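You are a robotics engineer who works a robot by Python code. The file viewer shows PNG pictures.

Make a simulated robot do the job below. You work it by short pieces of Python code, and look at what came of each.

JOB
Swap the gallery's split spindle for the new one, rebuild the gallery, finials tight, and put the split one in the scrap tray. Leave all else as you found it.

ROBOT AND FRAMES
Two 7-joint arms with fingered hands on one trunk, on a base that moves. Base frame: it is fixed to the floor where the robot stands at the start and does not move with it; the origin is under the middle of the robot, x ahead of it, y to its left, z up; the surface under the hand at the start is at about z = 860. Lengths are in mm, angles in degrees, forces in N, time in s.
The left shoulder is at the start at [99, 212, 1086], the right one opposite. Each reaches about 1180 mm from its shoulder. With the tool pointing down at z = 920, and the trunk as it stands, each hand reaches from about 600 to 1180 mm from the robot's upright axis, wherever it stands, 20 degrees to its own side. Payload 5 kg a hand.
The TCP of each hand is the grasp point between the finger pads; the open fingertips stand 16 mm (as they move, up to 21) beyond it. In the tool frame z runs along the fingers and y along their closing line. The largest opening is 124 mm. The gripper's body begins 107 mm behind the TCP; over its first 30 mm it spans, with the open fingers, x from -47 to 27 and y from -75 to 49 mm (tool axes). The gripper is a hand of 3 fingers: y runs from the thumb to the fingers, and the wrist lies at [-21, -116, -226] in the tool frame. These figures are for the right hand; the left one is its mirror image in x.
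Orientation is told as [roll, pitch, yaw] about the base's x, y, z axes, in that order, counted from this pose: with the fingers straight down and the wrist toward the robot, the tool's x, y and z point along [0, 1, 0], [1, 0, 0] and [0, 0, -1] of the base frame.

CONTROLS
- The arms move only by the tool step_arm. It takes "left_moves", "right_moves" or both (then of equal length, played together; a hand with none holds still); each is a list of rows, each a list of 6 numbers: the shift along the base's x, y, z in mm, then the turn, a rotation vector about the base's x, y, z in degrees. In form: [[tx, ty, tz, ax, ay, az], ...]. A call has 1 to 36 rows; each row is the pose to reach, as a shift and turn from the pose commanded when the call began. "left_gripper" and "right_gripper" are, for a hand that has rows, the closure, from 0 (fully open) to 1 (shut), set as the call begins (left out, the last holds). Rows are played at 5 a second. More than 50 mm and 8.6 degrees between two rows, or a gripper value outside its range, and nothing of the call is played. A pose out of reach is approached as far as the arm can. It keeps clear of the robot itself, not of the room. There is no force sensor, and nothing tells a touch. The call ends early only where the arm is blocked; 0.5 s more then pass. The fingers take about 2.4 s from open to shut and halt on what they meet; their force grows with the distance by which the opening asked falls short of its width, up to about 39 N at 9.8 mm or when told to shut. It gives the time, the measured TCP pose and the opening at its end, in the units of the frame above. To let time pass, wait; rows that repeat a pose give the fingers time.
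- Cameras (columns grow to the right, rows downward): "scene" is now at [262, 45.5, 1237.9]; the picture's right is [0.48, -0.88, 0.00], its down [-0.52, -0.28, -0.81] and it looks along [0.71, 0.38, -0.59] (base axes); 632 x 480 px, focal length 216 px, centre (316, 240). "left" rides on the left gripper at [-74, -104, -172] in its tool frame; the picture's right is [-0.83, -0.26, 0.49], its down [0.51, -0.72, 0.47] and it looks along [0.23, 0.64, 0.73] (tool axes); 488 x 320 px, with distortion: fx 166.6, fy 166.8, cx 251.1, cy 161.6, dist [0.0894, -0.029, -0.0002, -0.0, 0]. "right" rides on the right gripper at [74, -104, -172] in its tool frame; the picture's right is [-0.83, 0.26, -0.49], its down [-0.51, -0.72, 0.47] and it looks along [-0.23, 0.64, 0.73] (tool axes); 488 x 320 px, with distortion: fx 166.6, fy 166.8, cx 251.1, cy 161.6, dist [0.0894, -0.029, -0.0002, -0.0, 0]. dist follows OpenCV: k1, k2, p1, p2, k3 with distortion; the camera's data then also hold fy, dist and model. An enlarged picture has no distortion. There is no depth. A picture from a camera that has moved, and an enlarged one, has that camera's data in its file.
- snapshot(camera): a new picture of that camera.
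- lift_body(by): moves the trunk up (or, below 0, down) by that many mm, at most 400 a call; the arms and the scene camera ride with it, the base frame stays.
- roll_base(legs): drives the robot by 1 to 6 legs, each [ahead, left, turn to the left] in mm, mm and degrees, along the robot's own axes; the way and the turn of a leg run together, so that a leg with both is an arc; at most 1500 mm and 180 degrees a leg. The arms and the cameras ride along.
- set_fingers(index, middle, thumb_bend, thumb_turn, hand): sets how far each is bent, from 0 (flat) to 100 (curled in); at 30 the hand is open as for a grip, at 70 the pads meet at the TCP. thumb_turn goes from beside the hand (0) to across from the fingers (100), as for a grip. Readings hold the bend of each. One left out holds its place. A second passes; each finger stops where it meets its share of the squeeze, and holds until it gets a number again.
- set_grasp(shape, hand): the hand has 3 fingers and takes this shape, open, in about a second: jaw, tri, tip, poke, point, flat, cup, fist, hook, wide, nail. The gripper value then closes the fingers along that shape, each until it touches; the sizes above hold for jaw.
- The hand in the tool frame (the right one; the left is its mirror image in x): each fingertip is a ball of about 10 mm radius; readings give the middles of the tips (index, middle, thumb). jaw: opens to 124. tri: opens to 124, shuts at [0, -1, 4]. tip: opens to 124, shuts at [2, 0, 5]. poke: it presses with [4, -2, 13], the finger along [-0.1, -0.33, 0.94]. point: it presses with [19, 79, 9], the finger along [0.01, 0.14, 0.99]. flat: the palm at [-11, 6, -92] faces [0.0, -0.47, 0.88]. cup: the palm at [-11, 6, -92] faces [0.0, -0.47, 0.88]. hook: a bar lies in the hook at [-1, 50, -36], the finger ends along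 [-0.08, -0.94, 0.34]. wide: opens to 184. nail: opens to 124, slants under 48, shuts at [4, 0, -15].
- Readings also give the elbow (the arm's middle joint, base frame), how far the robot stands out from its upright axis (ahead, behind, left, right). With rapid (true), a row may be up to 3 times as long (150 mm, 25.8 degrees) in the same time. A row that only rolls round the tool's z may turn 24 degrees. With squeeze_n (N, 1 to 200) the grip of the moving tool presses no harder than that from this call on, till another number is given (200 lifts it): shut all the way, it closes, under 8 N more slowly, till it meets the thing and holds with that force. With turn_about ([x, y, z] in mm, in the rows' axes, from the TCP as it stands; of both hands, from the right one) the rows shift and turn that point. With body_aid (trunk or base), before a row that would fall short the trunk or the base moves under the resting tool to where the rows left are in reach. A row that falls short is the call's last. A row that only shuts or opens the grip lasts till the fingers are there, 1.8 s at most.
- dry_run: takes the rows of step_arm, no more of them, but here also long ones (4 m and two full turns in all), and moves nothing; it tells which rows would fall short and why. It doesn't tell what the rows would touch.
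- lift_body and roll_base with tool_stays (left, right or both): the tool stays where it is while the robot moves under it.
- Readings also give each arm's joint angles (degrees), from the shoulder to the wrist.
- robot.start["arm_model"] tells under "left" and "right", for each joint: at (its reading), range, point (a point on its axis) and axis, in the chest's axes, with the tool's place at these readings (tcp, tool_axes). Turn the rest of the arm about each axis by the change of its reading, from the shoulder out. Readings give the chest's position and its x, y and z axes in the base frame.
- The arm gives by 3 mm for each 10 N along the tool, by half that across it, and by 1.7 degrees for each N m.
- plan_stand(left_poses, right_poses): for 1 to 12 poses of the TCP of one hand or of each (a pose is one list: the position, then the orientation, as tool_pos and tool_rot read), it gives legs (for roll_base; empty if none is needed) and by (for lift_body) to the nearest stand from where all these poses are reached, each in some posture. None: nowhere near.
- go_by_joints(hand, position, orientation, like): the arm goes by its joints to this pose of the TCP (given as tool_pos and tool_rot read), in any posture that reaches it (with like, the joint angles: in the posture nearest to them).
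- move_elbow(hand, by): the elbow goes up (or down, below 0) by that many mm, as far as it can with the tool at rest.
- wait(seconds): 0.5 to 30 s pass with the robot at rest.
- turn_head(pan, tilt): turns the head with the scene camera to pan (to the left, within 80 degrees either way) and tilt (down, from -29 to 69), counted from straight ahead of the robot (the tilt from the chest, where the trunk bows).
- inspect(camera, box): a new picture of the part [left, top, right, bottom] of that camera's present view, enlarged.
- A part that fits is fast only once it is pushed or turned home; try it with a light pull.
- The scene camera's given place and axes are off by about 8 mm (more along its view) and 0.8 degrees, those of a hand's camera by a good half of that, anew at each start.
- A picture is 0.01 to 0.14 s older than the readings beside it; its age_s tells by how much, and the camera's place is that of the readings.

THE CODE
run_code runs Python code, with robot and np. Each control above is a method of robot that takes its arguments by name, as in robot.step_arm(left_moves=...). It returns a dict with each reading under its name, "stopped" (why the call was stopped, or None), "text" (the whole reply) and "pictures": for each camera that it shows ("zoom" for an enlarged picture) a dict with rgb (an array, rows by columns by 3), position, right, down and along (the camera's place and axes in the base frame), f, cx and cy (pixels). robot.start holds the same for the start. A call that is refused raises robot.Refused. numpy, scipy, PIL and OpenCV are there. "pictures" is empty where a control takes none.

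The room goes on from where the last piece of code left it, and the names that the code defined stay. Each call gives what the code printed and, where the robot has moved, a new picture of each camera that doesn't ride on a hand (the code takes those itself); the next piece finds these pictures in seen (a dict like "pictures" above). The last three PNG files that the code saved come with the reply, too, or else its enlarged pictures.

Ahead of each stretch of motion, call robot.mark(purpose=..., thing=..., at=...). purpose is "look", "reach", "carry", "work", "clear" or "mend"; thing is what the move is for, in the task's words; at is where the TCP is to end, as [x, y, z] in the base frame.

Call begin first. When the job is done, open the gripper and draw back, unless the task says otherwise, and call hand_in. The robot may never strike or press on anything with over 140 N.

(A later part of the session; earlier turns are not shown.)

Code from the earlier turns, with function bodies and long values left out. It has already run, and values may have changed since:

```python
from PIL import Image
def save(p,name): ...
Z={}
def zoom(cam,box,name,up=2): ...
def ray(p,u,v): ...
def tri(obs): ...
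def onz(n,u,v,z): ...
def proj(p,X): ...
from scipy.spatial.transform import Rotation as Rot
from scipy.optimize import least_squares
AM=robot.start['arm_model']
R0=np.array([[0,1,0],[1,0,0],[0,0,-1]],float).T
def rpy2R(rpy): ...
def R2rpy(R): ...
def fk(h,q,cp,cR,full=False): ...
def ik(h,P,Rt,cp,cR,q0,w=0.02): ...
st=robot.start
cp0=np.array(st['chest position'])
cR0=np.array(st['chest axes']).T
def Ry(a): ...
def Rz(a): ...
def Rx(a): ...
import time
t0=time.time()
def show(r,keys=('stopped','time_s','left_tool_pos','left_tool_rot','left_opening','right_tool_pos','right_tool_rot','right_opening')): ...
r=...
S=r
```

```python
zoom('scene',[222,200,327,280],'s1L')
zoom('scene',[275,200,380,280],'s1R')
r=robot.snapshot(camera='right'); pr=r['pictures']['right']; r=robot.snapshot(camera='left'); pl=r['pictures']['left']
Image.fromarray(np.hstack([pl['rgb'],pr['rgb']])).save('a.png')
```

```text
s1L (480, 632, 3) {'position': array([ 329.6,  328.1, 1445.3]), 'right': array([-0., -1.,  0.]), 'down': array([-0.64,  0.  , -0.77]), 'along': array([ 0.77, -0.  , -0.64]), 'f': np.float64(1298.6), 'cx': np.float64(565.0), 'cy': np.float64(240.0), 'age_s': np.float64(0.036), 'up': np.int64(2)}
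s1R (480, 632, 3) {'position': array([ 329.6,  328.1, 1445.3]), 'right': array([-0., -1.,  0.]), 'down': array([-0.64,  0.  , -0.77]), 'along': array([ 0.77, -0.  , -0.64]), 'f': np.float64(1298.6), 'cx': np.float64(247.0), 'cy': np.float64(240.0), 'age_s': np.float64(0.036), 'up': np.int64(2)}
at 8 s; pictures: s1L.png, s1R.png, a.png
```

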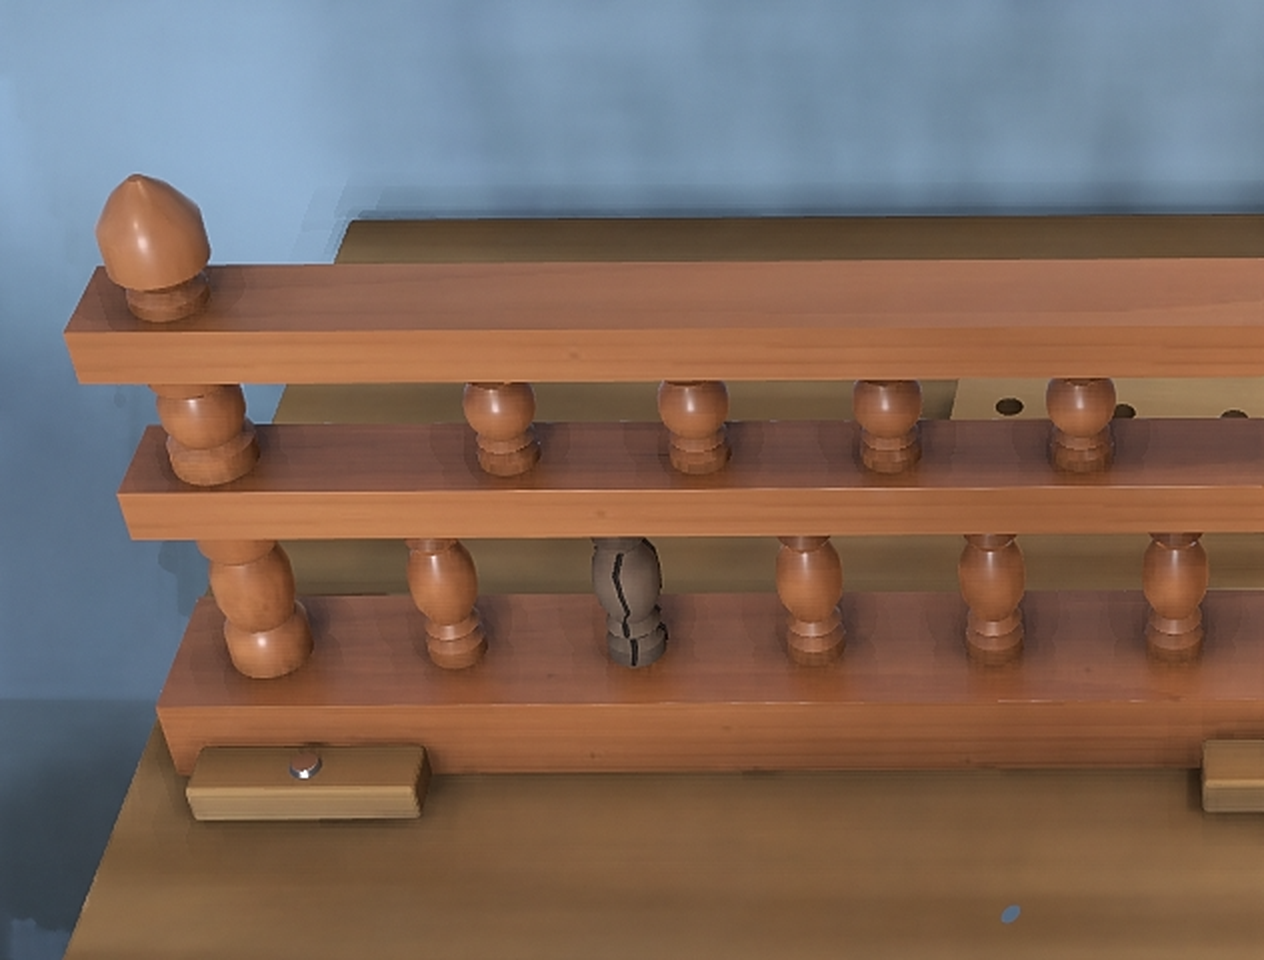

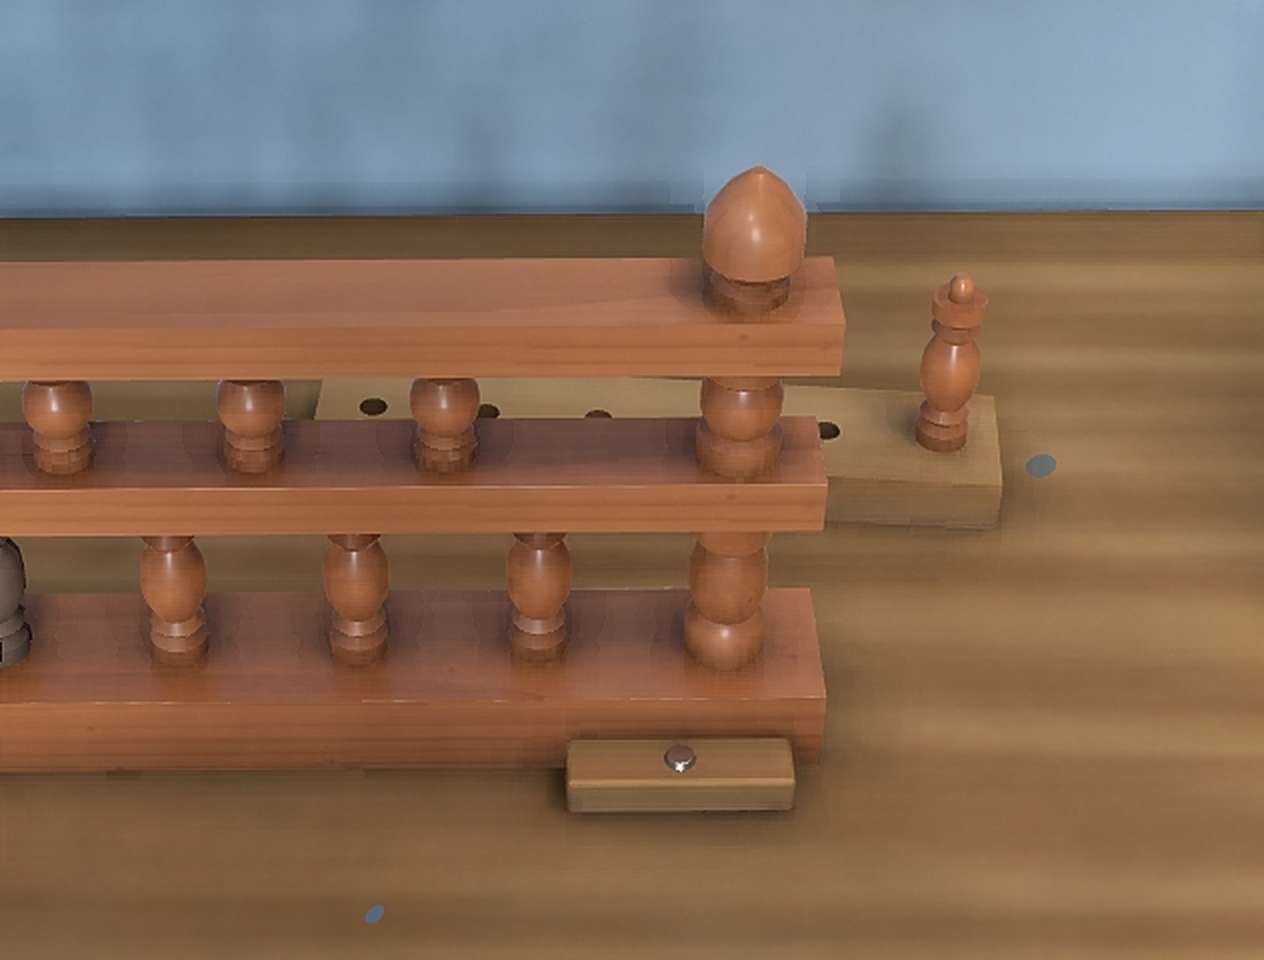

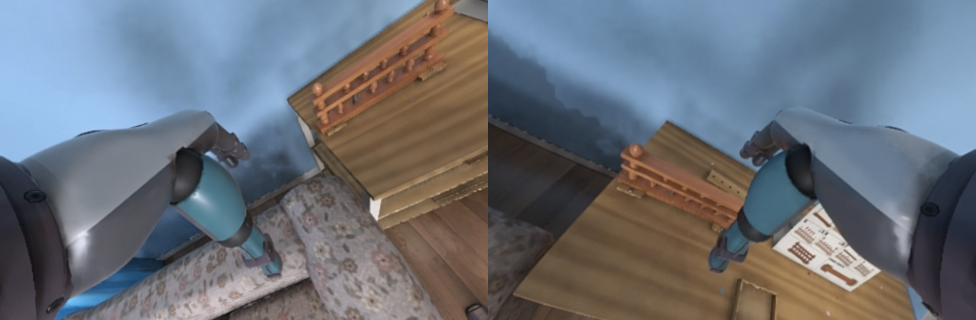

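```python
zoom('left',[295,0,470,140],'l1')
zoom('right',[115,135,265,240],'r1')
```

```text
l1 (321, 488, 3) {'position': array([ 466.3,  753.7, 1422.8]), 'right': array([-0.27, -0.83, -0.49]), 'down': array([-0.72,  0.51, -0.47]), 'along': array([ 0.64,  0.23, -0.73]), 'f': np.float64(398.8), 'cx': np.float64(-56.1), 'cy': np.float64(369.0), 'age_s': np.float64(0.04), 'up': np.int64(2)}
r1 (321, 488, 3) {'position': array([ 695.8,  480.1, 1444.3]), 'right': array([ 0.26, -0.83,  0.49]), 'down': array([-0.72, -0.5 , -0.47]), 'along': array([ 0.64, -0.23, -0.73]), 'f': np.float64(517.6), 'cx': np.float64(424.7), 'cy': np.float64(82.2), 'age_s': np.float64(0.037), 'up': np.int64(2)}
at 8 s; pictures: l1.png, r1.png
```

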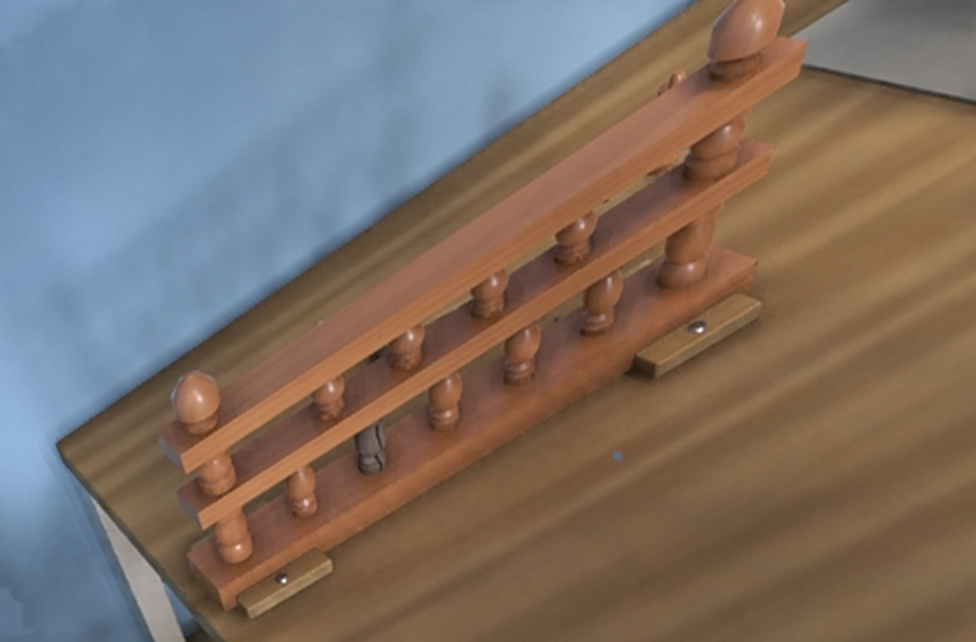

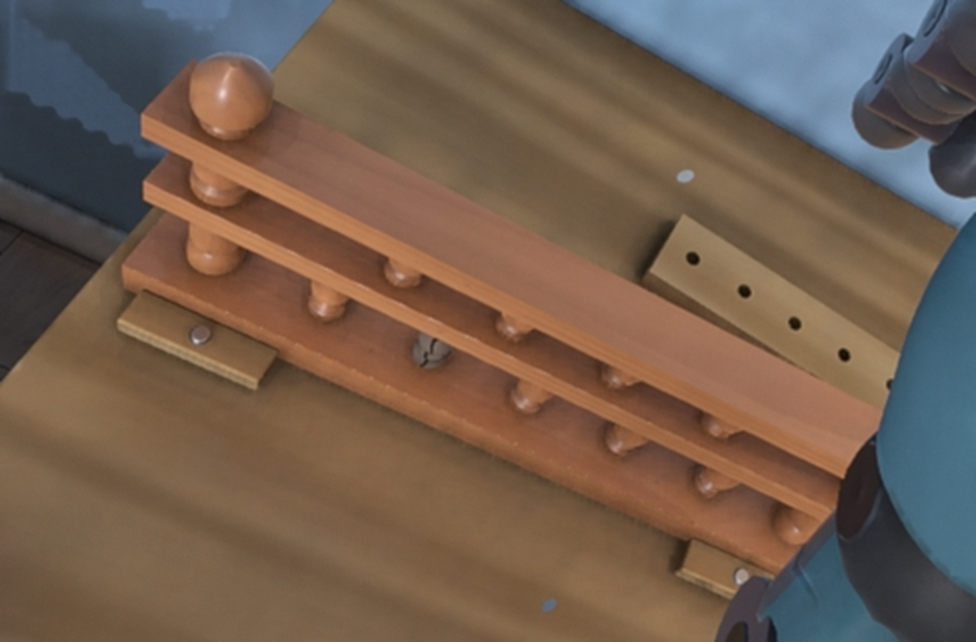

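```python
OBS={
's0L':dict(finL=(315,83),topLft=(235,225),topLfb=(242,283),midLft=(262,412),midLfb=(269,464),basLft=(266,646),scrL=(358,723),scrR=(1226,939),h5=(1247,677)),
's0R':dict(finR=(644,108),topRft=(697,304),topRbt=(737,267),topRfb=(691,370),midRft=(669,517),midRbt=(707,478),midRfb=(663,578),basRft=(642,793),basRbt=(698,722),basRfb=(631,885),scrR=(476,819),newtip=(997,460),h1=(834,642),h2=(717,612),h4=(498,556),rackRft=(993,721),rackRfb=(982,776),spot=(112,864)),
'r0b':dict(finR=(547,71),topRft=(559,266),topRbt=(601,224),topRfb=(548,307),midRft=(512,398),midRbt=(550,356),midRfb=(502,433),basRft=(463,561),basRbt=(518,492),basRfb=(447,602),scrR=(338,537),newtip=(747,360),h1=(622,419),h5=(332,206),rackRft=(703,516),rackRbt=(742,470),rackRfb=(690,542),spot=(11,501),spot2=(746,530)),
'r0':dict(basLft=(108,144),scrL=(190,228),spot=(510,498)),
'l0':dict(finL=(141,379),topLft=(165,468),topLfb=(186,488),topRft=(720,17),topRfb=(730,54),midRft=(752,133),midRfb=(759,165),basRft=(801,258),basRbt=(764,235),scrL=(367,605),scrR=(751,331),newtip=(752,53),h2=(677,229),spot=(662,471),spot2=(828,147)),
's1L':dict(finL=(136,175),topLft=(64,332),topLbt=(98,267),topLfb=(79,383),midLft=(117,493),midLbt=(148,425),midLfb=(131,540),basLft=(157,707),scrL=(305,762),spot=(1010,913),h5=(1009,407),tabBL=(351,220)),
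's1R':dict(finR=(760,167),topRft=(845,323),topRbt=(834,257),topRfb=(839,375),midRft=(828,484),midRbt=(817,417),midRfb=(823,529),basRft=(826,698),basRbt=(810,588),scrR=(680,754),spot=(374,913),spot2=(1041,466),h5=(373,406),h1=(827,430),newtip=(963,274),rackRft=(1003,485),rackRbt=(994,396)),
'l1':dict(topLft=(180,456),topLbt=(159,437),topLfb=(187,474),midLft=(198,513),midLbt=(177,493),midLfb=(204,530),basLft=(219,590),basLbt=(187,556),topRft=(808,43),midRft=(774,148),basRft=(758,261),scrL=(281,578),scrR=(697,326),spot=(617,456),tabBL=(56,444)),
'r1':dict(topLft=(141,114),topLfb=(141,137),midLft=(143,181),midLfb=(143,199),basLft=(122,267),scrL=(200,334),scrR=(741,575),spot=(549,605),h5=(692,258),h4=(744,291),h3=(795,323),h2=(844,355)),
}
CAM={n:{'s':'scene','r':'right','l':'left'}[n[0]] for n in OBS}
GRP={n:n[:2] for n in OBS}
GP=dict(X=912,Y=425,Z=860,yaw=0,Lr=193,Wr=17,Lb=197,Wb=25,hb=30,m0=90,m1=108,t0=148,t1=166,ft=205,Yr=168)
def gpt(k,g):
    if k in('finL','finR'): l=[0,g['Yr']*(1 if k[3]=='L' else -1),g['ft']]
    elif k[:3] in('top','mid','bas') and len(k)==6:
        L,W=(g['Lb'],g['Wb']) if k[:3]=='bas' else (g['Lr'],g['Wr'])
        z={'top':(g['t0'],g['t1']),'mid':(g['m0'],g['m1']),'bas':(0,g['hb'])}[k[:3]][k[5]=='t']
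        l=[W*(-1 if k[4]=='f' else 1),L*(1 if k[3]=='L' else -1),z]
    else: return None
    return g2w(l,g)
def g2w(l,g=None):
    g=g or G
    a=np.radians(g['yaw']);c,s=np.cos(a),np.sin(a);l=np.asarray(l,float)
    return np.stack([g['X']+c*l[...,0]-s*l[...,1],g['Y']+s*l[...,0]+c*l[...,1],g['Z']+l[...,2]],-1)
def corr(p,c,e=None):
    Rm=np.array([p['right'],p['down'],p['along']]).T
    u,_,vt=np.linalg.svd(Rm);Rm=u@vt
    pos=p['position']+Rm@c[:3];Rm=Rm@Rot.from_rotvec(np.radians(c[3:6])).as_matrix()
    if e is not None:
        pos=pos+e[:3];Rm=Rot.from_rotvec(np.radians(e[3:6])).as_matrix()@Rm
    q=dict(p);q.update(position=pos,right=Rm[:,0],down=Rm[:,1],along=Rm[:,2]);return q
ONTAB=['spot','spot2','tabBL','rackRfb']
def BA(verbose=True,sig_grp=(0.6,0.08)):
    global G,CC,FP,EE
    free=sorted({k for o in OBS.values() for k in o if gpt(k,GP) is None})
    free=[k for k in free if len({GRP[n] for n in OBS if k in OBS[n]})>=2]
    grps=sorted(set(GRP.values()));gk=list(GP)
    x0=np.r_[[GP[k] for k in gk],np.zeros(18),np.zeros(6*len(grps)),np.concatenate([tri([(n,*OBS[n][k]) for n in OBS if k in OBS[n]])[0] for k in free])]
    def un(x):
        g=dict(zip(gk,x));i=len(gk);cc=dict(zip(('scene','left','right'),x[i:i+18].reshape(3,6)));i+=18
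        ee=dict(zip(grps,x[i:i+6*len(grps)].reshape(-1,6)));i+=6*len(grps)
        return g,cc,ee,dict(zip(free,x[i:].reshape(-1,3)))
    def f(x,rep=False):
        g,cc,ee,fp=un(x);res=[]
        for n,o in OBS.items():
            q=corr(Z[n],cc[CAM[n]],ee[GRP[n]])
            ks=[k for k in o if k in fp or gpt(k,GP) is not None]
            X=np.array([fp[k] if k in fp else gpt(k,g) for k in ks]);d=proj(q,X)-np.array([o[k] for k in ks])
            if rep: print(n,'rms %.2f'%np.sqrt((d**2).mean()),[(k,np.round(e,1)) for k,e in zip(ks,d) if np.abs(e).max()>2.5])
            res.append(d.ravel()/1.2)
        res.append(cc['scene']/np.array([4,4,8,.5,.5,.5]))
        for h in('left','right'): res.append(cc[h]/np.array([2.5,2.5,4.5,.3,.3,.3]))
        for k in grps: res.append(ee[k]/np.repeat(sig_grp,3)/(2 if k[1]=='0' else 1))
        res.append([(fp[k][2]-g['Z'])/0.4 for k in ONTAB if k in fp])
        return np.concatenate(res)
    s=least_squares(f,x0,loss='soft_l1',f_scale=2,x_scale='jac')
    G,CC,EE,FP=un(s.x)
    sd=np.sqrt(np.diag(np.linalg.inv(s.jac.T@s.jac)));gs,cs,_,_=un(sd)
    if verbose:
        f(s.x,True);print({k:(round(float(v),2),round(float(gs[k]),2)) for k,v in G.items()})
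        for k in CC: print(k,CC[k],cs[k])
        for k in EE: print(k,EE[k])
        for k in FP: print(k,FP[k])
BA()
print(gpt('finL',G),gpt('finR',G))
```

```text
s0L rms 22.55 [('h5', array([-94.7, -13.7]))]
s0R rms 0.78 []
r0b rms 1.71 [('topRft', array([ 2.3, -2.6])), ('h5', array([6.4, 5.2]))]
r0 rms 0.76 []
l0 rms 0.85 []
s1L rms 0.65 []
s1R rms 0.65 []
l1 rms 0.80 []
r1 rms 1.40 [('h5', array([-0.2, -5.9]))]
{'X': (913.82, 2.34), 'Y': (427.58, 1.83), 'Z': (856.47, 2.87), 'yaw': (0.97, 0.16), 'Lr': (194.62, 0.57), 'Wr': (15.72, 0.15), 'Lb': (199.42, 0.6), 'Wb': (24.69, 0.21), 'hb': (29.28, 0.38), 'm0': (89.72, 0.49), 'm1': (106.94, 0.5), 't0': (147.33, 0.61), 't1': (164.62, 0.64), 'ft': (205.52, 0.76), 'Yr': (169.56, 0.52)}
scene [ 2.54  1.19 -5.15 -0.03 -0.4  -0.31] [2.02 2.05 2.79 0.12 0.15 0.12]
left [-2.2   0.71  2.7  -0.13 -0.18 -0.07] [1.99 1.9  2.78 0.16 0.12 0.13]
right [ 0.76  0.68  0.09 -0.5   0.05  0.21] [1.84 1.79 2.62 0.14 0.14 0.16]
l0 [ 0.14 -0.16 -0.27  0.02  0.01  0.05]
l1 [-0.    0.17  0.07  0.   -0.    0.  ]
r0 [ 0.35  0.96  0.44  0.14  0.1  -0.08]
r1 [-0.1  -0.28 -0.11 -0.03 -0.01 -0.01]
s0 [-0.11 -0.17 -0.45  0.   -0.07  0.02]
s1 [ 0.01 -0.03  0.11  0.01  0.02  0.01]
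h1 [1033.57  213.85  876.93]
h2 [1037.96  253.96  876.56]
h4 [1044.55  333.63  876.51]
h5 [1056.52  373.97  868.13]
newtip [1030.18  174.83  946.31]
rackRbt [1055.29  152.22  875.16]
rackRfb [1007.23  156.01  856.46]
rackRft [1005.94  156.27  875.77]
scrL [876.61 582.08 871.13]
scrR [881.83 272.44 871.14]
spot [830.95 364.53 856.28]
spot2 [1039.22  135.23  856.46]
tabBL [1191.32  645.26  856.41]
[ 910.96  597.11 1061.99] [ 916.69  258.04 1061.99]
at 8 s; pictures: none, as the robot has not moved
```

```python
OBS['s0L']['h4']=OBS['s0L'].pop('h5')
BA()
def C(n): return corr(Z[n],CC[CAM.get(n,{'s':'scene','r':'right','l':'left'}[n[0]])],EE.get(GRP.get(n)))
def axis_rz(n,u,v,xy):
    o,d=ray(C(n),u,v);t=((np.array(xy)-o[:2])@d[:2])/(d[:2]@d[:2]);X=o+t*d
    return np.round([np.cross(d[:2]/np.linalg.norm(d[:2]),X[:2]-xy),X[2]-G['Z']],1)
fR=gpt('finR',G)[:2]
print('finial',[axis_rz('s0R',u,v,fR) for u,v in[(582,163),(691,172),(577,212),(686,219),(583,264),(669,267)]])
nt=FP['newtip'][:2]
print('new',[axis_rz('s0R',u,v,nt) for u,v in[(997,460),(984,472),(1010,474),(981,490),(1009,490),(963,490),(1025,495),(960,508),(1021,513),(966,530),(1012,535),(941,585),(1009,590),(937,640),(990,645),(928,672),(986,675)]])
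for i,(u,v) in enumerate([(455,654),(636,652),(816,651),(995,649),(1174,648)]):
    o,d=ray(C('s1L'),u,v);X=o+d*(G['Z']+G['hb']-o[2])/d[2];print(X,(X-[G['X'],G['Y'],0])@Rz(G['yaw']))

CMD={}
def pose(h,r=None):
    r=r or S;return np.array(r[h+'_tool_pos'],float),rpy2R(r[h+'_tool_rot'])
for h in('left','right'): CMD[h]=pose(h)
from scipy.spatial.transform import Slerp
def path(h,wps,step=35,ang=8,n=None,blend=0.0,ease=True):
    """dense path through waypoints (pos,R); returns function of s in 0..1 and the row count"""
    P=[CMD[h][0]]+[np.array(w[0],float) for w in wps];Rs=[CMD[h][1]]+[w[1] for w in wps]
    L=[max(np.linalg.norm(P[i+1]-P[i])/step,np.degrees(Rot.from_matrix(Rs[i+1]@Rs[i].T).magnitude())/ang,1e-3) for i in range(len(wps))]
    T=np.r_[0,np.cumsum(L)];sl=Slerp(T,Rot.from_matrix(np.array(Rs)));P=np.array(P)
    def at(s):
        t=min(max(s,0),1)*T[-1];w=min(blend,t,T[-1]-t)
        ts=np.linspace(t-w,t+w,9)
        return np.array([np.interp(ts,T,P[:,k]).mean() for k in range(3)]),sl(t).as_matrix()
    return at,T[-1]
def sprof(T,ease=True):
    if not ease or T<1.5:
        n=max(1,int(np.ceil(T-1e-6)));return np.arange(1,n+1)/n
    n=int(np.ceil(T+1.5));v=np.ones(n);v[0]=v[-1]=0.4
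    if n>=5: v[1]=v[-2]=0.85
    return np.cumsum(v)/v.sum()
def mkrows(W,step=35,ang=8,blend=1.5,ease=True):
    ps={h:path(h,w,step,ang,blend=blend) for h,w in W.items()}
    ss=sprof(max(p[1] for p in ps.values()),ease)
    return {h:[ps[h][0](s) for s in ss] for h in W}
def torows(h,poses):
    p0,Rc=CMD[h]
    return [[float(x) for x in np.r_[p-p0,np.degrees(Rot.from_matrix(R@Rc.T).as_rotvec())]] for p,R in poses]
def dry(PS):
    r=robot.dry_run(**{h+'_moves':torows(h,ps) for h,ps in PS.items()});print(r['text']);return r
LOG=[]
def play(PS,grip=None,quiet=False,**kw):
    global S
    n=len(next(iter(PS.values())))
    for i in range(0,n,36):
        a={h+'_moves':torows(h,ps[i:i+36]) for h,ps in PS.items()}
        if grip and i==0: a.update({h+'_gripper':float(g) for h,g in grip.items()})
        r=robot.step_arm(**a,**kw);S=r
        if r['stopped']:
            print('STOPPED',r['text'])
            for h in PS: CMD[h]=pose(h)
            raise RuntimeError('stopped')
        for h,ps in PS.items(): CMD[h]=ps[i:i+36][-1]
    LOG.append(({h:CMD[h] for h in PS},{k:v for k,v in r.items() if k!='pictures'}))
    if not quiet:
        for h in PS:
            p,R=pose(h)
            print('t%.1f'%r['time_s'],h,p,r[h+'_tool_rot'],'err',p-CMD[h][0],np.degrees(Rot.from_matrix(R@CMD[h][1].T).as_rotvec()),'open',r[h+'_opening'],r[h+'_fingertips'],'q',r[h+'_joint angles'])
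    return r
def go(W,grip=None,step=35,ang=8,blend=1.5,ease=True,**kw): return play(mkrows(W,step,ang,blend,ease),grip,**kw)
def down(yaw): return rpy2R([0,0,yaw])
FIN={'left':gpt('finL',G),'right':gpt('finR',G)}
W={h:[(np.r_[FIN[h][:2],1110],down(-90))] for h in FIN}
PS=mkrows(W,step=40)
print(len(PS['left']))
for h in PS: PS[h]+= [(np.r_[FIN[h][:2],1044],down(y)) for y in range(-90,91,15)]
dry(PS)
```

```text
s0L rms 0.49 []
s0R rms 0.75 []
r0b rms 1.09 [('topRft', array([ 2.4, -2.7]))]
r0 rms 0.53 []
l0 rms 0.84 []
s1L rms 0.64 []
s1R rms 0.60 []
l1 rms 0.81 []
r1 rms 0.58 []
{'X': (914.74, 2.34), 'Y': (427.86, 1.83), 'Z': (855.96, 2.87), 'yaw': (1.0, 0.16), 'Lr': (194.69, 0.57), 'Wr': (15.73, 0.15), 'Lb': (199.52, 0.6), 'Wb': (24.73, 0.21), 'hb': (29.37, 0.37), 'm0': (89.81, 0.49), 'm1': (107.06, 0.5), 't0': (147.46, 0.61), 't1': (164.77, 0.64), 'ft': (205.69, 0.75), 'Yr': (169.61, 0.52)}
scene [ 2.45  1.13 -4.62 -0.01 -0.4  -0.33] [2.01 2.03 2.8  0.12 0.15 0.12]
left [-2.37  0.49  3.25 -0.15 -0.19 -0.09] [2.   1.89 2.81 0.16 0.12 0.13]
right [ 0.76  0.53  0.6  -0.48  0.05  0.23] [1.84 1.78 2.63 0.14 0.14 0.16]
l0 [ 0.25 -0.22 -0.31  0.02  0.01  0.05]
l1 [-0.01  0.19  0.08  0.   -0.    0.  ]
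r0 [ 0.28  0.7   0.21  0.13  0.05 -0.02]
r1 [-0.07 -0.23 -0.05 -0.03  0.01 -0.02]
s0 [-0.19 -0.01  0.16 -0.03 -0.02 -0.02]
s1 [ 0.01 -0.07 -0.05  0.01  0.    0.02]
h1 [1035.28  214.08  876.13]
h2 [1038.81  254.04  876.09]
h4 [1045.29  333.81  875.89]
h5 [1048.91  373.83  875.09]
newtip [1031.68  174.99  945.74]
rackRbt [1056.1   152.55  875.16]
rackRfb [1008.51  156.11  855.9 ]
rackRft [1007.6   156.39  874.96]
scrL [877.3  582.38 870.81]
scrR [882.73 272.65 870.69]
spot [831.79 364.77 855.84]
spot2 [1040.6   135.42  855.96]
tabBL [1192.56  645.86  855.91]
finial [array([ 13.8, 191.3]), array([-13.8, 190.5]), array([ 13.8, 179. ]), array([-14. , 178.8]), array([ 10.9, 165.7]), array([-11.2, 166.3])]
new [array([-0.1, 89.5]), array([ 2.9, 85.4]), array([-4.5, 85.8]), array([ 2.7, 79.8]), array([-5.2, 80.9]), array([ 7.8, 79.2]), array([-10.,  80.]), array([ 7.6, 73.5]), array([-10. ,  74.4]), array([ 4.7, 66.9]), array([-8.7, 67.2]), array([ 8.7, 48.4]), array([-11.3,  49.8]), array([ 6.7, 30.4]), array([-9.2, 31.2]), array([ 7.4, 19.3]), array([-9.9, 21.1])]
[910.35 540.56 885.33] [ -2.41 112.76 885.33]
[911.63 484.21 885.33] [ -2.12  56.39 885.33]
[912.46 428.03 885.33] [ -2.27   0.21 885.33]
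[913.74 372.14 885.33] [ -1.97 -55.7  885.33]
[914.57 316.16 885.33] [  -2.12 -111.68  885.33]
13
every row is in reach
left fingertips at the last pose, as now bent (base frame): [[920.0, 668.0, 1040.0], [895.0, 668.0, 1039.0], [911.0, 525.0, 1042.0]]
right fingertips at the last pose, as now bent (base frame): [[909.0, 330.0, 1039.0], [934.0, 330.0, 1038.0], [918.0, 187.0, 1042.0]]
at 8 s; pictures: scene
```

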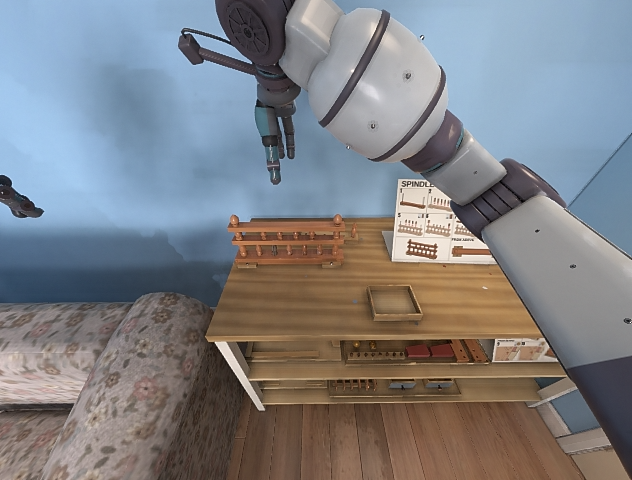

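```python
robot.mark(purpose='reach',thing='the two finials',at=[918,258,1046])
W={h:[(np.r_[FIN[h][:2],1105],down(-90))] for h in FIN}
r=go(W,grip=dict(left=0.52,right=0.52),step=40)
pl=robot.snapshot(camera='left')['pictures']['left'];pr=robot.snapshot(camera='right')['pictures']['right']
Image.fromarray(np.hstack([pl['rgb'],pr['rgb']])).resize((1464,480),Image.LANCZOS).save('a.png')
zoom('scene',[190,150,380,290],'s2')
```

```text
t12.2 left [ 911.7  596.9 1104.5] [-0.1, -0.1, -90.2] err [-0.07 -0.55 -0.5 ] [-0.1  0.1 -0.2] open 59.1 [[-8.7, 38.3, 5.0], [16.0, 39.2, 4.3], [0.8, -40.5, 3.7]] q [-44.8, 134.6, 58.3, 74.9, 146.0, -67.5, -77.2]
t12.2 right [ 919.9  260.  1103.1] [-0.4, 0.2, -89.9] err [ 2.2   1.72 -1.9 ] [0.2 0.4 0.1] open 59.1 [[7.7, 39.4, 4.5], [-15.5, 38.6, 5.1], [0.0, -40.8, 3.7]] q [125.6, 15.9, -103.5, 77.0, 84.0, -114.4, 145.2]
s2 (480, 632, 3) {'position': array([ 330.5,  328.1, 1443.2]), 'right': array([-0., -1.,  0.]), 'down': array([-0.64,  0.  , -0.77]), 'along': array([ 0.77, -0.  , -0.64]), 'f': np.float64(719.9), 'cx': np.float64(419.1), 'cy': np.float64(306.5), 'age_s': np.float64(0.044), 'up': np.int64(2)}
at 12 s; pictures: scene, a.png, s2.png
```

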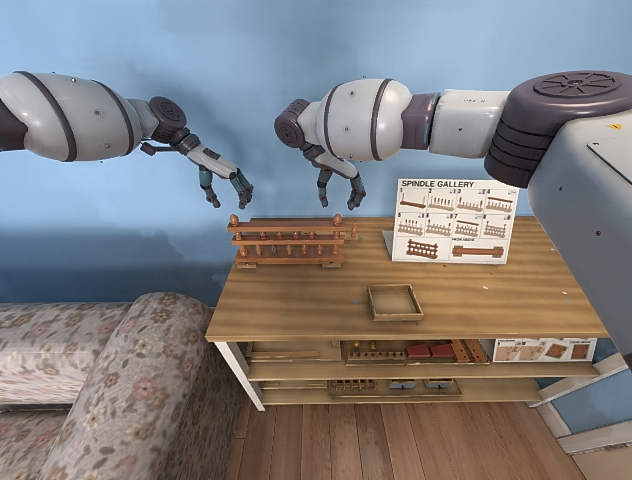

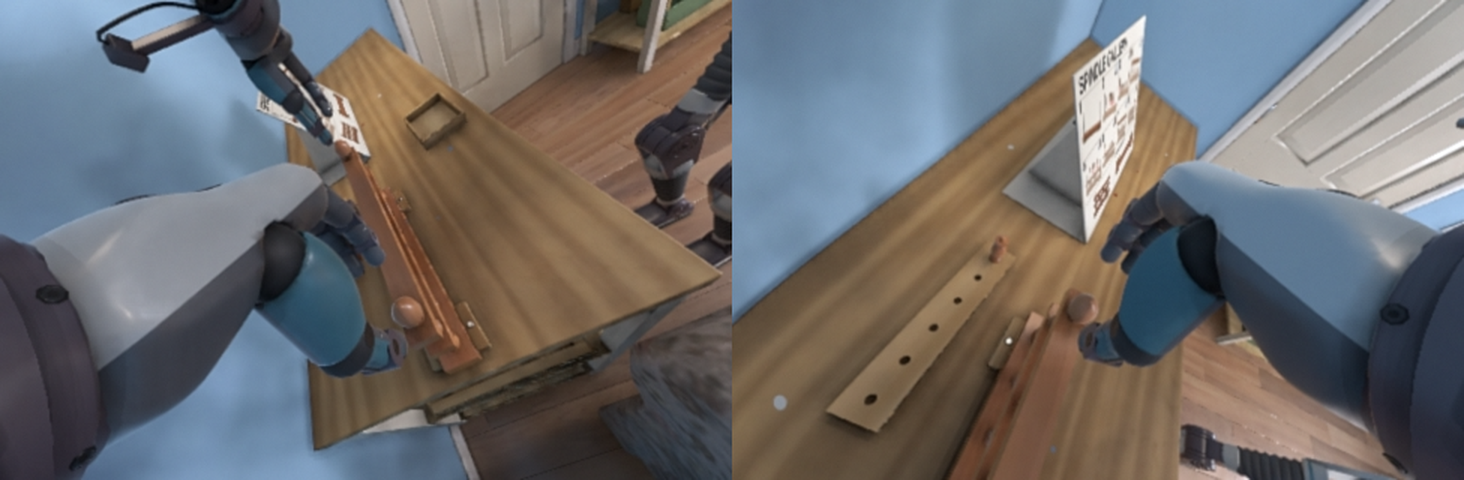

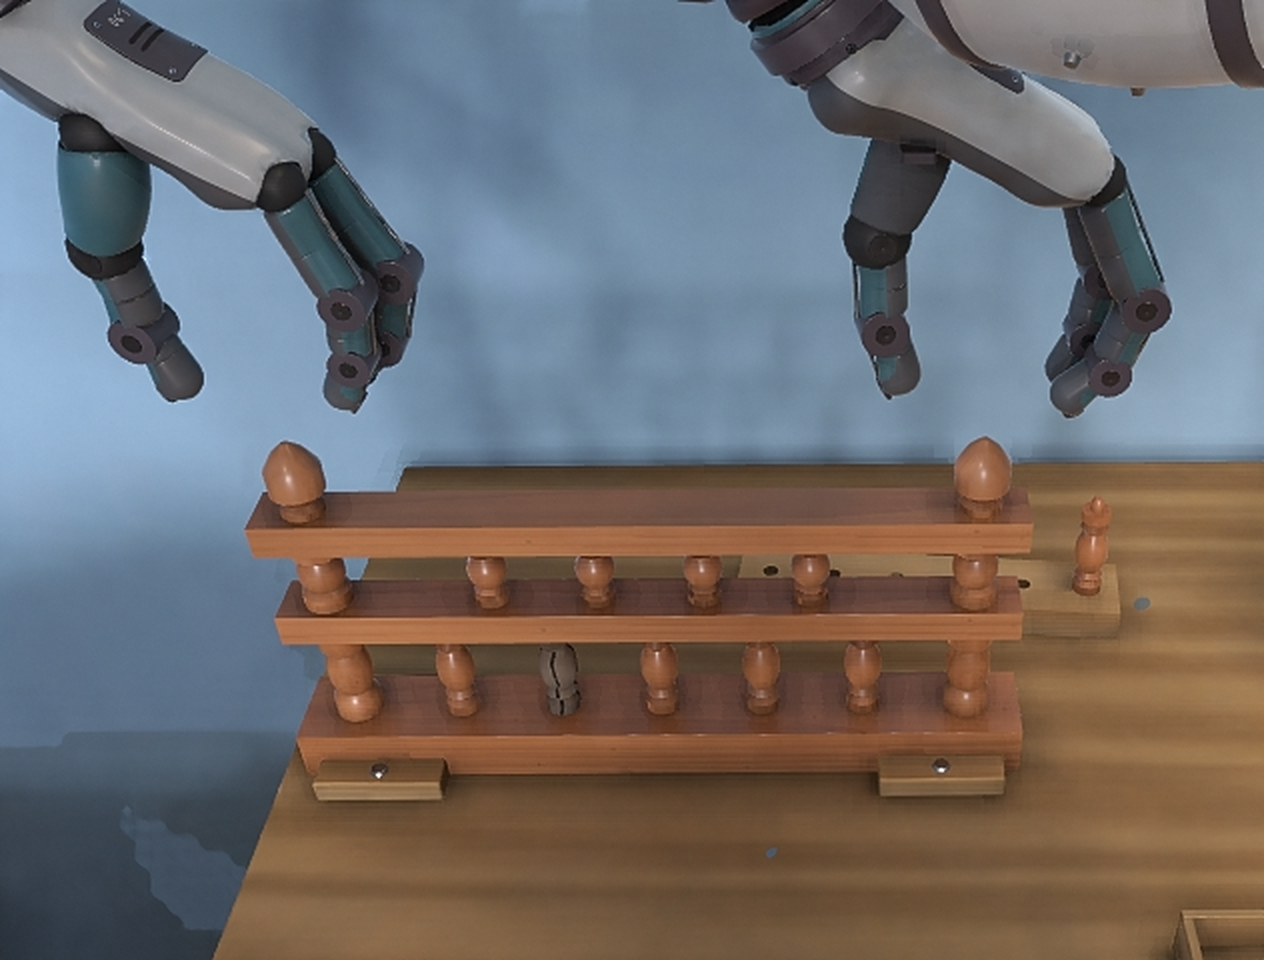

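```python
zoom('left',[200,85,350,260],'l2')
zoom('right',[50,130,290,315],'r2')
zoom('right',[160,150,280,250],'r2b')
```

```text
l2 (321, 488, 3) {'position': array([ 840.2,  702.2, 1275.6]), 'right': array([-0.83,  0.26, -0.49]), 'down': array([ 0.51,  0.72, -0.48]), 'along': array([ 0.23, -0.64, -0.73]), 'f': np.float64(313.2), 'cx': np.float64(201.0), 'cy': np.float64(141.1), 'age_s': np.float64(0.047), 'up': np.int64(2)}
r2 (321, 488, 3) {'position': array([ 993.1,  363.3, 1275.6]), 'right': array([-0.83, -0.27,  0.5 ]), 'down': array([-0.51,  0.72, -0.47]), 'along': array([-0.23, -0.64, -0.73]), 'f': np.float64(302.6), 'cx': np.float64(380.9), 'cy': np.float64(56.7), 'age_s': np.float64(0.045), 'up': np.int64(2)}
r2b (321, 488, 3) {'position': array([ 993.1,  363.3, 1275.6]), 'right': array([-0.83, -0.27,  0.5 ]), 'down': array([-0.51,  0.72, -0.47]), 'along': array([-0.23, -0.64, -0.73]), 'f': np.float64(546.7), 'cx': np.float64(342.6), 'cy': np.float64(37.9), 'age_s': np.float64(0.045), 'up': np.int64(2)}
at 12 s; pictures: l2.png, r2.png, r2b.png
```

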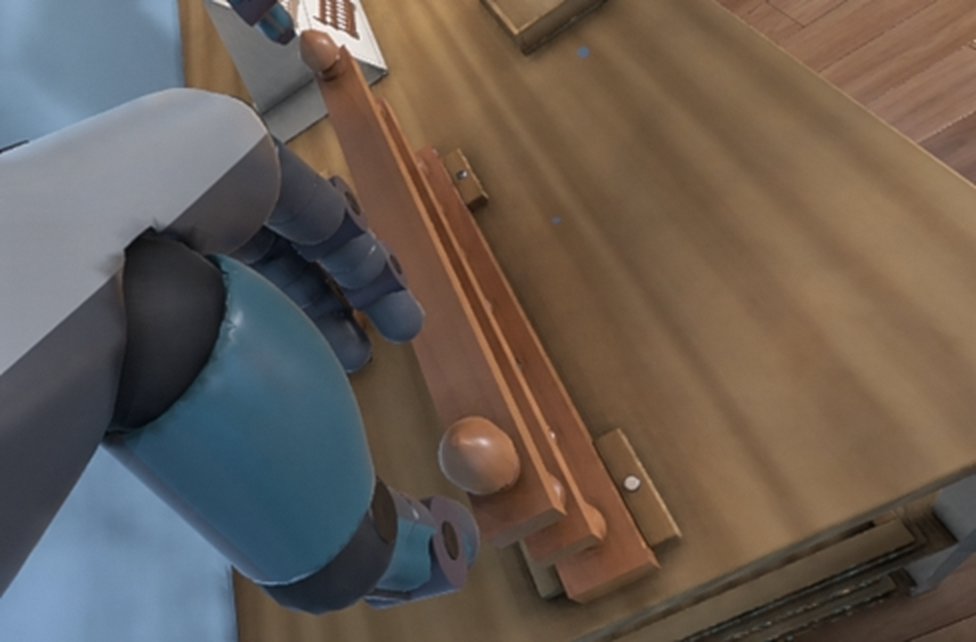

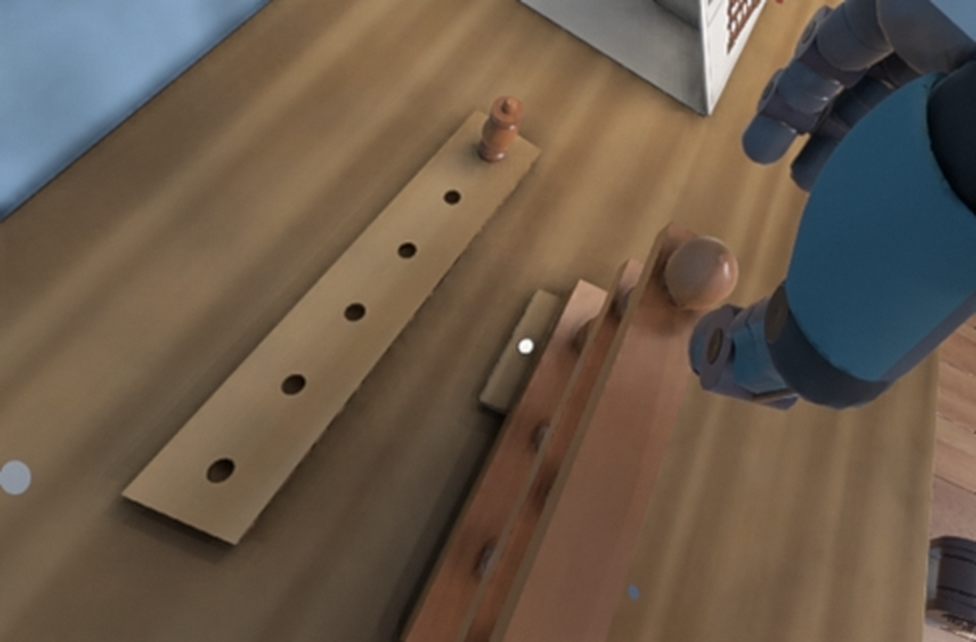

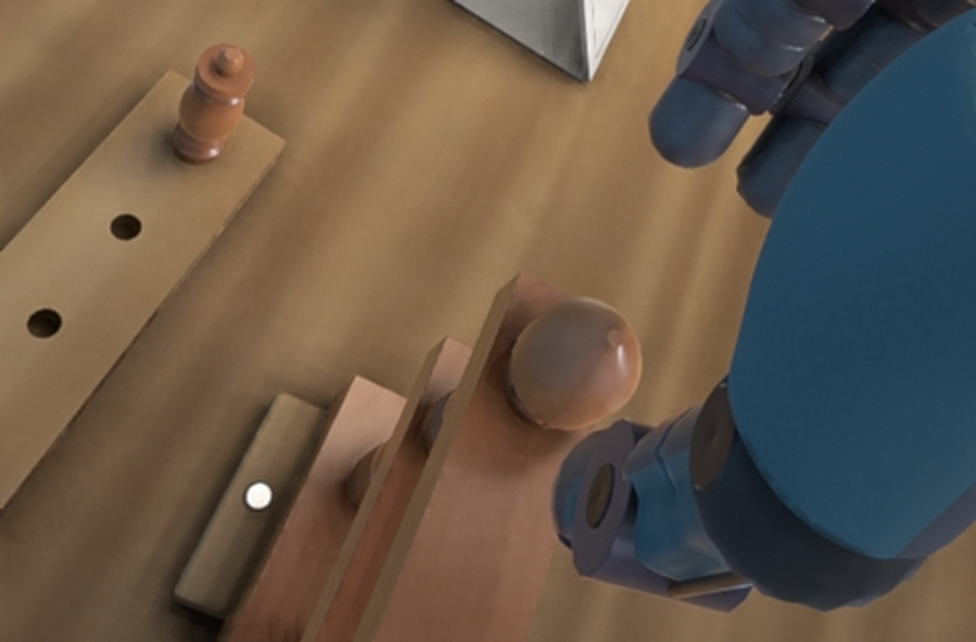

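```python
def addobs(n,grp=None,**o):
    OBS.setdefault(n,{}).update(o);CAM[n]={'s':'scene','r':'right','l':'left'}[n[0]];GRP[n]=grp or n[:2]
addobs('l2',topLft=(553,509),topLfb=(566,514),basLft=(656,562),basLbt=(568,597),scrL=(631,483),scrR=(461,175),spot=(556,220),topRft=(343,47),basRft=(430,146),finL=(461,441))
addobs('r2',h1=(452,197),h2=(407,250),h3=(354,312),h4=(293,384),h5=(220,470),spot=(633,592),spot3=(14,477))
addobs('r2b',h1=(125,227),h2=(44,323),rackRbt=(169,70),rackRft=(285,142),basRbt=(357,376),midRbt=(446,337),topRbt=(521,272),finR=(616,338),newtip=(229,54))
addobs('r1',spot3=(685,176));ONTAB.append('spot3')
addobs('s2',finL=(286,441),finR=(987,436),topLft=(246,530),topRft=(1034,523),basLft=(297,739),scrL=(379,769),scrR=(941,764),spot=(771,853),spot2=(1142,603),h5=(770,570),newtip=(1097,496))
BA()
FIN={'left':gpt('finL',G),'right':gpt('finR',G)};print(FIN)
```

```text
s0L rms 0.52 []
s0R rms 0.76 []
r0b rms 1.13 [('topRft', array([ 2.4, -2.8]))]
r0 rms 0.58 []
l0 rms 0.87 []
s1L rms 0.68 []
s1R rms 0.63 []
l1 rms 0.82 []
r1 rms 0.55 []
l2 rms 2.01 [('basLft', array([-5.5, -1.4])), ('finL', array([-5.2, -0.2]))]
r2 rms 0.20 []
r2b rms 0.58 []
s2 rms 0.70 []
{'X': (913.59, 0.71), 'Y': (426.73, 0.7), 'Z': (856.54, 2.36), 'yaw': (1.0, 0.13), 'Lr': (194.63, 0.41), 'Wr': (15.71, 0.13), 'Lb': (199.51, 0.43), 'Wb': (24.78, 0.18), 'hb': (29.34, 0.35), 'm0': (89.8, 0.43), 'm1': (107.03, 0.43), 't0': (147.47, 0.51), 't1': (164.77, 0.52), 'ft': (205.71, 0.6), 'Yr': (169.64, 0.38)}
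scene [ 2.71  1.61 -5.84 -0.01 -0.36 -0.3 ] [1.46 1.95 1.85 0.1  0.12 0.1 ]
left [-1.63 -0.19  1.8  -0.21 -0.15 -0.07] [1.37 1.41 1.9  0.12 0.1  0.11]
right [ 1.24  1.95 -0.28 -0.46  0.08  0.27] [1.28 1.25 1.84 0.1  0.11 0.11]
l0 [ 0.22 -0.22 -0.26  0.02  0.    0.07]
l1 [ 0.04  0.2   0.07  0.01 -0.02  0.01]
l2 [-0.07  0.04  0.02  0.02  0.   -0.01]
r0 [ 0.25  0.64  0.49  0.12  0.06 -0.01]
r1 [-0.04 -0.31 -0.03 -0.04  0.   -0.01]
r2 [ 0.04  0.08 -0.1  -0.   -0.01 -0.01]
s0 [-0.58  0.12  0.52 -0.03 -0.01 -0.01]
s1 [ 0.08 -0.31 -0.06 -0.01 -0.    0.03]
s2 [-0.02  0.15 -0.09  0.02  0.   -0.02]
h1 [1034.98  212.99  876.18]
h2 [1037.98  252.9   876.46]
h3 [1041.29  292.83  876.65]
h4 [1044.31  332.65  876.37]
h5 [1047.53  372.61  875.97]
newtip [1032.31  173.84  945.48]
rackRbt [1055.41  151.37  875.37]
rackRfb [1007.35  154.93  856.46]
rackRft [1005.67  155.26  875.97]
scrL [876.05 581.11 871.54]
scrR [881.46 271.55 871.34]
spot [830.54 363.66 856.49]
spot2 [1039.56  134.25  856.52]
spot3 [1115.15  397.06  856.54]
tabBL [1191.44  644.53  856.48]
{'left': array([ 910.63,  596.35, 1062.25]), 'right': array([ 916.55,  257.12, 1062.25])}
at 12 s; pictures: none, as the robot has not moved
```

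```python
CT={'left':np.array([4,0.5,0.]),'right':np.array([-4,0.5,0.])}
def finpose(h,yaw,z,xy=None):
    R=down(yaw);return (np.r_[FIN[h][:2] if xy is None else xy,z]-R@CT[h],R)
CMD['right']=(CMD['right'][0]+np.array([1.2,1.0,-1.0]),CMD['right'][1])
r=go({h:[finpose(h,-90,1047)] for h in FIN},step=22)
zoom('scene',[205,175,310,255],'s3L');zoom('scene',[285,175,390,255],'s3R')
```

```text
t14.4 left [ 906.6  596.6 1046.6] [0.0, -0.1, -90.2] err [-0.03 -0.25 -0.4 ] [-0.1  0.  -0.2] open 59.1 [[-8.7, 38.3, 5.0], [16.0, 39.2, 4.3], [0.8, -40.5, 3.7]] q [-48.1, 133.8, 57.7, 76.8, 145.0, -63.3, -79.0]
t14.4 right [ 920.1  257.6 1047.4] [-0.1, 0.1, -89.9] err [-0.45 -0.02  0.4 ] [0.1 0.1 0.1] open 59.0 [[7.7, 39.4, 4.5], [-15.5, 38.6, 5.1], [0.0, -40.8, 3.7]] q [128.7, 13.7, -115.5, 77.6, 90.5, -104.3, 147.6]
s3L (480, 632, 3) {'position': array([ 331.1,  328.1, 1441.8]), 'right': array([-0., -1.,  0.]), 'down': array([-0.64,  0.  , -0.77]), 'along': array([ 0.77, -0.  , -0.64]), 'f': np.float64(1298.6), 'cx': np.float64(667.0), 'cy': np.float64(390.0), 'age_s': np.float64(0.029), 'up': np.int64(2)}
s3R (480, 632, 3) {'position': array([ 331.1,  328.1, 1441.8]), 'right': array([-0., -1.,  0.]), 'down': array([-0.64,  0.  , -0.77]), 'along': array([ 0.77, -0.  , -0.64]), 'f': np.float64(1298.6), 'cx': np.float64(187.0), 'cy': np.float64(390.0), 'age_s': np.float64(0.029), 'up': np.int64(2)}
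at 14 s; pictures: scene, s3L.png, s3R.png
```

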